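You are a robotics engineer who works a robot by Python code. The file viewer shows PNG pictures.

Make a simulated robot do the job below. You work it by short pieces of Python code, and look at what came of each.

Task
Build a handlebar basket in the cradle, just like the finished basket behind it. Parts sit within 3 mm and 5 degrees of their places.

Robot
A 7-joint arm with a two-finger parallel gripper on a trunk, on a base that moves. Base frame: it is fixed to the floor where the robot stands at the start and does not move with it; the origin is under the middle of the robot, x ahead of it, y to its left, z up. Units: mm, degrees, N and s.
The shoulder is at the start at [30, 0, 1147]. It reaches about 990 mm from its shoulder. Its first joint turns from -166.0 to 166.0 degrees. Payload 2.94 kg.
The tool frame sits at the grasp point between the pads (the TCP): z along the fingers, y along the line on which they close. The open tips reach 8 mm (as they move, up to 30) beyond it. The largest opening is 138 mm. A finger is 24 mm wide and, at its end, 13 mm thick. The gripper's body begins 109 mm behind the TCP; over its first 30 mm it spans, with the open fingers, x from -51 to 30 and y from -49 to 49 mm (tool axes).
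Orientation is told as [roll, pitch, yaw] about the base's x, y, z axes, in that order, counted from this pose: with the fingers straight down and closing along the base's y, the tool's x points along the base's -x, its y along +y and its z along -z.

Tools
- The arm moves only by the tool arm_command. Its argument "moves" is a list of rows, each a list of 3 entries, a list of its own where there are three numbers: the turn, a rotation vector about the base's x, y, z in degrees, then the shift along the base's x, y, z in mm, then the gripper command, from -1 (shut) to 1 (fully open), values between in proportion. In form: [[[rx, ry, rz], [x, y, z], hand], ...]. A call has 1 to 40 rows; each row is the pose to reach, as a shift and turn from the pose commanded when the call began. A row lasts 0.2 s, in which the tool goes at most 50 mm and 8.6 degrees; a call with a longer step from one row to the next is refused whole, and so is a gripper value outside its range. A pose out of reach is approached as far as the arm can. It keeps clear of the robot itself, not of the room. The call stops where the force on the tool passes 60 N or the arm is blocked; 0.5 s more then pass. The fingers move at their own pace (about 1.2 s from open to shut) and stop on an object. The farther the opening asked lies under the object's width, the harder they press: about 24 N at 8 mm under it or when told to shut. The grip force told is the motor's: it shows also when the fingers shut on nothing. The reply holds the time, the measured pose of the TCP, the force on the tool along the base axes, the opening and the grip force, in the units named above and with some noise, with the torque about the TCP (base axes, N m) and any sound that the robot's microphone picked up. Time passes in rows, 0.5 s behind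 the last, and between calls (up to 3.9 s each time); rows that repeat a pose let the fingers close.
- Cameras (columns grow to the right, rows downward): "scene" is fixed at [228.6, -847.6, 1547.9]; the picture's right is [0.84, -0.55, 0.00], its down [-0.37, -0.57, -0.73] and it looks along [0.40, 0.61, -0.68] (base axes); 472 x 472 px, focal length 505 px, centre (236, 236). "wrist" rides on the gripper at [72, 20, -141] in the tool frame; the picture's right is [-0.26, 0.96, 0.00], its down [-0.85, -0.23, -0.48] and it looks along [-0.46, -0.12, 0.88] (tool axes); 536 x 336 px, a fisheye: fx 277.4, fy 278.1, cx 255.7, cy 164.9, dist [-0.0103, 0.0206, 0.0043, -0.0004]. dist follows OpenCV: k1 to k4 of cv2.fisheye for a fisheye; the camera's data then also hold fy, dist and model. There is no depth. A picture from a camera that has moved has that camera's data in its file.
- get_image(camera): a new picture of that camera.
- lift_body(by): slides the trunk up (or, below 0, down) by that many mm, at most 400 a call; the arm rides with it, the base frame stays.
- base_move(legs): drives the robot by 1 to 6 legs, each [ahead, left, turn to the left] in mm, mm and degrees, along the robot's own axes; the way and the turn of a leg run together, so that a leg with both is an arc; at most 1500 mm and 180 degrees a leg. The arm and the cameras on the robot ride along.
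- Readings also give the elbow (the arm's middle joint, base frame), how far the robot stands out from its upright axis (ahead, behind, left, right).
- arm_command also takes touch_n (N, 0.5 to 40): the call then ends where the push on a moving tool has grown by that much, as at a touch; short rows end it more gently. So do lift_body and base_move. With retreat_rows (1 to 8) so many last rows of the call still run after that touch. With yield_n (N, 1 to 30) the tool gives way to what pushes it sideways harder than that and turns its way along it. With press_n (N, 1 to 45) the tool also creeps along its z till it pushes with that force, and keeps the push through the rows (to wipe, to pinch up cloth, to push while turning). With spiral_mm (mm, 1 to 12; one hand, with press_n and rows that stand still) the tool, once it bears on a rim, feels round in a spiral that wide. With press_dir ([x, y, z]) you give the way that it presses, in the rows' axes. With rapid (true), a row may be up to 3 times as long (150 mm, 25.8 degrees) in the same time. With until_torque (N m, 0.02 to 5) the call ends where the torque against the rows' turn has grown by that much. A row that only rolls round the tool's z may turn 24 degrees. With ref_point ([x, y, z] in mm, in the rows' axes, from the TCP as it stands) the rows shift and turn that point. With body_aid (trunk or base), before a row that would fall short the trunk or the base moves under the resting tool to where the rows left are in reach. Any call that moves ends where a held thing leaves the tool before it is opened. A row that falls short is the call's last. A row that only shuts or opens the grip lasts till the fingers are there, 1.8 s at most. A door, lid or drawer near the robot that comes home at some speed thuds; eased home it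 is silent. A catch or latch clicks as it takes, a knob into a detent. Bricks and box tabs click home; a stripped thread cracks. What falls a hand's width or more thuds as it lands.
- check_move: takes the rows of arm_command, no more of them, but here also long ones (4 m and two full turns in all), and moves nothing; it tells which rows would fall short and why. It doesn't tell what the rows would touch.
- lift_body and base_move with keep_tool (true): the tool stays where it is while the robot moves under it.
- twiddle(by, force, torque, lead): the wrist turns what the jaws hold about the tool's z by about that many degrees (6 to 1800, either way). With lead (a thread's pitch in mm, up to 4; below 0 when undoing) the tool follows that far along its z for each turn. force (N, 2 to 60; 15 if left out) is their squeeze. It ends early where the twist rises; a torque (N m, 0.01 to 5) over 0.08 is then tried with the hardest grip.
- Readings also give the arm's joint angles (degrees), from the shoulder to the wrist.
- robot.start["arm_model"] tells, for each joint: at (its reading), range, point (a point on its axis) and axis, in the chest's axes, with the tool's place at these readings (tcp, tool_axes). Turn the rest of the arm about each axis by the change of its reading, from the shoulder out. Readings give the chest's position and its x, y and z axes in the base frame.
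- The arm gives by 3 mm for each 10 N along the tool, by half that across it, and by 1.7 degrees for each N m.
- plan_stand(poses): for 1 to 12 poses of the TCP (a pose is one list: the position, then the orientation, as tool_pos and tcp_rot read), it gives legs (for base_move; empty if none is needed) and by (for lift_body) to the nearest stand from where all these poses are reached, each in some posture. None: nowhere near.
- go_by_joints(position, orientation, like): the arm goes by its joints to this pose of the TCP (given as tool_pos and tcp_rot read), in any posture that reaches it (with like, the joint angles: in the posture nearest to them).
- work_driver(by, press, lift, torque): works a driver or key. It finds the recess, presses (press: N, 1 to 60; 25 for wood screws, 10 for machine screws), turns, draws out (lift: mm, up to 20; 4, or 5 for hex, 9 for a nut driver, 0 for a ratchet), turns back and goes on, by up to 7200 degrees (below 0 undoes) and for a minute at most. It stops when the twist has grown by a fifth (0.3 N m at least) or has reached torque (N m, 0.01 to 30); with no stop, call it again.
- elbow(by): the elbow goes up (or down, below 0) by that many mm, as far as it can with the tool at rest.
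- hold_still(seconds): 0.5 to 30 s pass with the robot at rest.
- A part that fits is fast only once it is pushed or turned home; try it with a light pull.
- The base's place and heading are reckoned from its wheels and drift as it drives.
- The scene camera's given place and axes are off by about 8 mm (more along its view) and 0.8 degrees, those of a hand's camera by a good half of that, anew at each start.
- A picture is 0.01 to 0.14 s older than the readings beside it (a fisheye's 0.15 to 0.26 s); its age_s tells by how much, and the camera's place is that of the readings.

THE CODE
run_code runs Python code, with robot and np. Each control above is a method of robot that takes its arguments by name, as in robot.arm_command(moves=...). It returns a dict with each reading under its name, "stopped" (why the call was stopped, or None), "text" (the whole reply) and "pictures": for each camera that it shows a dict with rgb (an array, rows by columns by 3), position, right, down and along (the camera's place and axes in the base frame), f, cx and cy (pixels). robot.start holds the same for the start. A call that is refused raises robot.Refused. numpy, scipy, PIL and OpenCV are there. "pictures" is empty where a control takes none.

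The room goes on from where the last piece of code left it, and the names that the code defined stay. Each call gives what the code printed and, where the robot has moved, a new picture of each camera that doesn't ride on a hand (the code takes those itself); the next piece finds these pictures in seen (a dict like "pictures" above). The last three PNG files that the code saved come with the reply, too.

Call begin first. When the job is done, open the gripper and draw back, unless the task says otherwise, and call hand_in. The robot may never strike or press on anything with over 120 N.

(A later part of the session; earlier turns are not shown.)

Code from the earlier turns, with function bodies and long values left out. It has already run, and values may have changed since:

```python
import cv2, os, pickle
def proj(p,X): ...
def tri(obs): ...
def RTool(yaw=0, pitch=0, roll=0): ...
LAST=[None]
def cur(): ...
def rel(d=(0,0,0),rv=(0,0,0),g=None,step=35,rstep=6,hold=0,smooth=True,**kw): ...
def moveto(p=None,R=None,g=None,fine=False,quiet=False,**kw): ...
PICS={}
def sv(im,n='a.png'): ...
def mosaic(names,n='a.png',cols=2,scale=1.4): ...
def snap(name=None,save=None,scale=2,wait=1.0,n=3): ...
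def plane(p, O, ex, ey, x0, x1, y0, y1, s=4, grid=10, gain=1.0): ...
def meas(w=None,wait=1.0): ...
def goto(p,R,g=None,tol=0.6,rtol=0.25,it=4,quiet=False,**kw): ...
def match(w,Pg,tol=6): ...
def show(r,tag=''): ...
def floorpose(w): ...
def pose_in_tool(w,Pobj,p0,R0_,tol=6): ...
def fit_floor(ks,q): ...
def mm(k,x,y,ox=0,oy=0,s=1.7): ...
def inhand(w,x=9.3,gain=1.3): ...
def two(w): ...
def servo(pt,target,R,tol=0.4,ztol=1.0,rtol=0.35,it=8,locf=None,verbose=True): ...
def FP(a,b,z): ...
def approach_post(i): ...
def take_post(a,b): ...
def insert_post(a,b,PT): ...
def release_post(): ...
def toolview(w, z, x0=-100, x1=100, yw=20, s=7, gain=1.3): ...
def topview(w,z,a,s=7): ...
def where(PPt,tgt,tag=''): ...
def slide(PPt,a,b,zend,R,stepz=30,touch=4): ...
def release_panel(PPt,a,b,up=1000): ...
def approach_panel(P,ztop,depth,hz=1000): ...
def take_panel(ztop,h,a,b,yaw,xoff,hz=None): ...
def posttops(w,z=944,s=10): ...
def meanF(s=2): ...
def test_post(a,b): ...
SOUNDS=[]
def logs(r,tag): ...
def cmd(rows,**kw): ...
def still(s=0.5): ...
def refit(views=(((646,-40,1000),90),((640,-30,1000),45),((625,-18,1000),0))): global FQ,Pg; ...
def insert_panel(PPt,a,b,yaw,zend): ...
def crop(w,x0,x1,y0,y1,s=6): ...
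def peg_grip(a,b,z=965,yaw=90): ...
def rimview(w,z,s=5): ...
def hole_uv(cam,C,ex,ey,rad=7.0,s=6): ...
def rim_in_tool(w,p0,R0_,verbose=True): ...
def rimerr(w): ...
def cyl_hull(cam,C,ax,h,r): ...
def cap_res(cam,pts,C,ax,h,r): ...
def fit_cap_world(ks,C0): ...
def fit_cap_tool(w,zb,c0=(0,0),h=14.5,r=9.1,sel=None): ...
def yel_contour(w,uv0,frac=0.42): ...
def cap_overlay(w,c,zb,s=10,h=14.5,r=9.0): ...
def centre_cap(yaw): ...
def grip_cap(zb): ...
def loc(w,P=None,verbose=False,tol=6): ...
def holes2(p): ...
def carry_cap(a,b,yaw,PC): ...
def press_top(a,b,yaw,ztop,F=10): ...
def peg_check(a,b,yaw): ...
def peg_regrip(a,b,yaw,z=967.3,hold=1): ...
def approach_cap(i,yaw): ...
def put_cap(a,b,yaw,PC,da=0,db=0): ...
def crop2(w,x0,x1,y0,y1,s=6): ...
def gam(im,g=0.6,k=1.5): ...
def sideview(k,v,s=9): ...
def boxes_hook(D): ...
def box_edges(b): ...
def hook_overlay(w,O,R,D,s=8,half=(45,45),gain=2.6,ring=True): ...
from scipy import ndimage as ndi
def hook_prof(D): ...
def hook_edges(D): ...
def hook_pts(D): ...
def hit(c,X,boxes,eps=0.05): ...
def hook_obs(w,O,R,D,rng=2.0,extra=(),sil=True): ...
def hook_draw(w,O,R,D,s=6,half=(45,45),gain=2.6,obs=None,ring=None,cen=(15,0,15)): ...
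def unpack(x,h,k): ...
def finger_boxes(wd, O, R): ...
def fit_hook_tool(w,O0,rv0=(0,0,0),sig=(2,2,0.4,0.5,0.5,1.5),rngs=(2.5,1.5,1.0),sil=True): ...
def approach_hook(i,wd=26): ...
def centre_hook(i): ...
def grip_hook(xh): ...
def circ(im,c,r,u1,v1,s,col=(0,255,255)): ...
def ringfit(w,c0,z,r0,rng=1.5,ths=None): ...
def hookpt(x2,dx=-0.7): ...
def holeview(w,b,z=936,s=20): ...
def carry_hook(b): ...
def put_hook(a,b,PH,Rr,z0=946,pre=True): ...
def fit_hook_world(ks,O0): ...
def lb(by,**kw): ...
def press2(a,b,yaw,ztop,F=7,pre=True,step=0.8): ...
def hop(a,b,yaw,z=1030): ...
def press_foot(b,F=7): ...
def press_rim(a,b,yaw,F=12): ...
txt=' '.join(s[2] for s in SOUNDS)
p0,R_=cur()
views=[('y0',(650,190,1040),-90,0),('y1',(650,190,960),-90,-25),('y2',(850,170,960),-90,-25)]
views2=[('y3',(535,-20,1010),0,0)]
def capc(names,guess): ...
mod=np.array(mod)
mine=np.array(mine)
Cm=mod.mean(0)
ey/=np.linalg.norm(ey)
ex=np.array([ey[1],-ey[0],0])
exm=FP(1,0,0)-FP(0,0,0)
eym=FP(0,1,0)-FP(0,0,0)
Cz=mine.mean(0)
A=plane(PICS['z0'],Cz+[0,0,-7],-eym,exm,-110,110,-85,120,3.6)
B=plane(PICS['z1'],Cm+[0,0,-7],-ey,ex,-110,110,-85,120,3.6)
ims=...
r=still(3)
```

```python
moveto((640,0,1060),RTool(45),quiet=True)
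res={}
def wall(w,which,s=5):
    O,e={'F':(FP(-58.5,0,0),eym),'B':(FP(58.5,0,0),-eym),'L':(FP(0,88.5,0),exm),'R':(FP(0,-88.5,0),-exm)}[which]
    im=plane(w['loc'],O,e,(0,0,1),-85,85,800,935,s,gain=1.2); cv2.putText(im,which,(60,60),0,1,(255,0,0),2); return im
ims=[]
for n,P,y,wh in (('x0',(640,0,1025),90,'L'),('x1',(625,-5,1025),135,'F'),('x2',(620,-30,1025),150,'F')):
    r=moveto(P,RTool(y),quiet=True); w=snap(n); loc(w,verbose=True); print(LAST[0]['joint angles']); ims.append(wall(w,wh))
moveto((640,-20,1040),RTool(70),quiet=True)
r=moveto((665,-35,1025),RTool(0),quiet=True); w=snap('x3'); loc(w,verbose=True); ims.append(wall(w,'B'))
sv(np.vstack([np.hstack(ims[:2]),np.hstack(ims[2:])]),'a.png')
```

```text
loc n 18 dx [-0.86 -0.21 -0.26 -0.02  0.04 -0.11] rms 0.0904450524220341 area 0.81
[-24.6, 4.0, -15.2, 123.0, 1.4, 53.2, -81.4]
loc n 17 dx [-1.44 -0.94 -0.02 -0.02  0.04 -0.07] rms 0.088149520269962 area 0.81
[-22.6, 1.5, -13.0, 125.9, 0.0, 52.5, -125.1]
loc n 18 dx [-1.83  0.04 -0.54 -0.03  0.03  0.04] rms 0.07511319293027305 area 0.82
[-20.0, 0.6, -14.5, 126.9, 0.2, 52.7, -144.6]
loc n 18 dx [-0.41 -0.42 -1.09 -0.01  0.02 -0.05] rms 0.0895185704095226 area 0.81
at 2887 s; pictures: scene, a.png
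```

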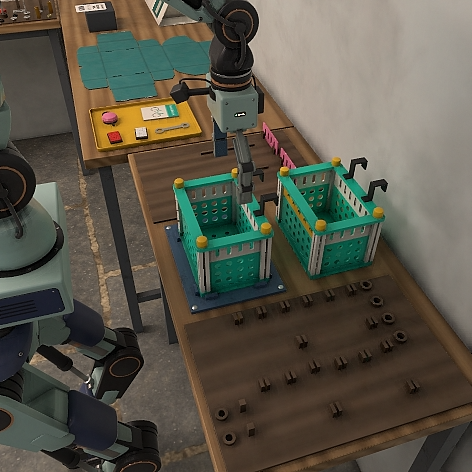

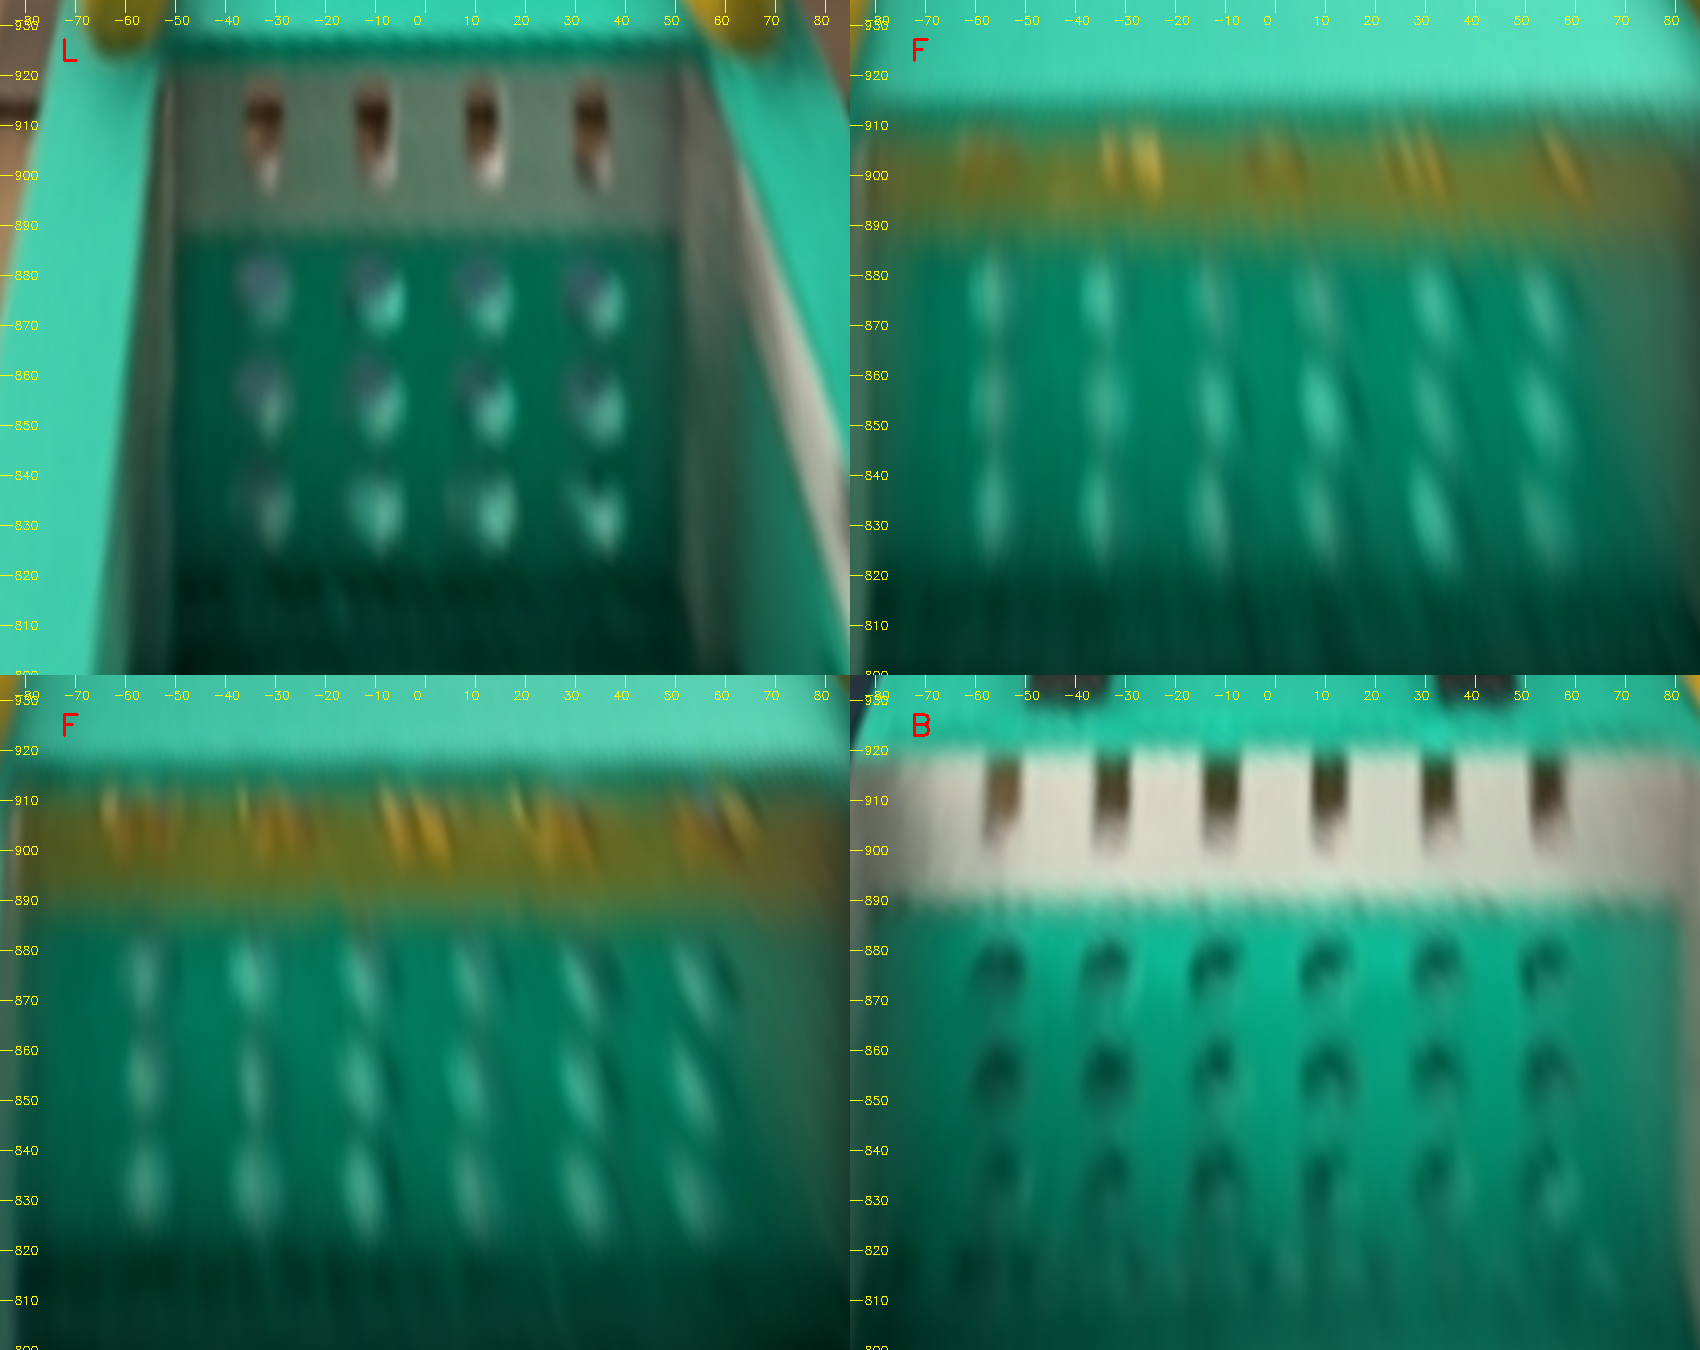

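```python
r=rel((0,0,80),step=25,g=1.0)
r=moveto((560,140,1140),RTool(0),g=1.0); r=still(3); show(r)
print(SOUNDS[-2:])
```

```text
t 2890.1 p [ 561.1  139.1 1138.1] rpy [ 0.2 -0.1  0. ] F [ 0.4 -0.1  0.5] M [ 0.01 -0.01  0.04] w 138.2 gf 0.0  | 
 t 2893.1 p [ 561.3  138.7 1137.9] rpy [ 0.3 -0.1 -0. ] F [-0.3  0.3 -0.1] M [-0.01 -0.01 -0.01] w 138.2 gf 0.1  | meanF [ 0.  -0.1  0. ]
[(2723.0, 'lift', 'heard: snap'), (2786.7, 'lift', 'heard: snap')]
at 2893 s; pictures: scene
```

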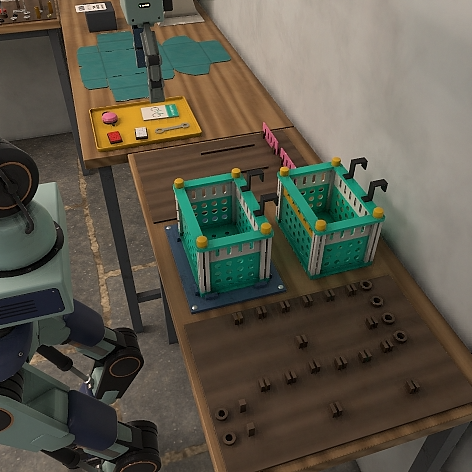

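Request:
hand_in()

```text
Handed in.
```

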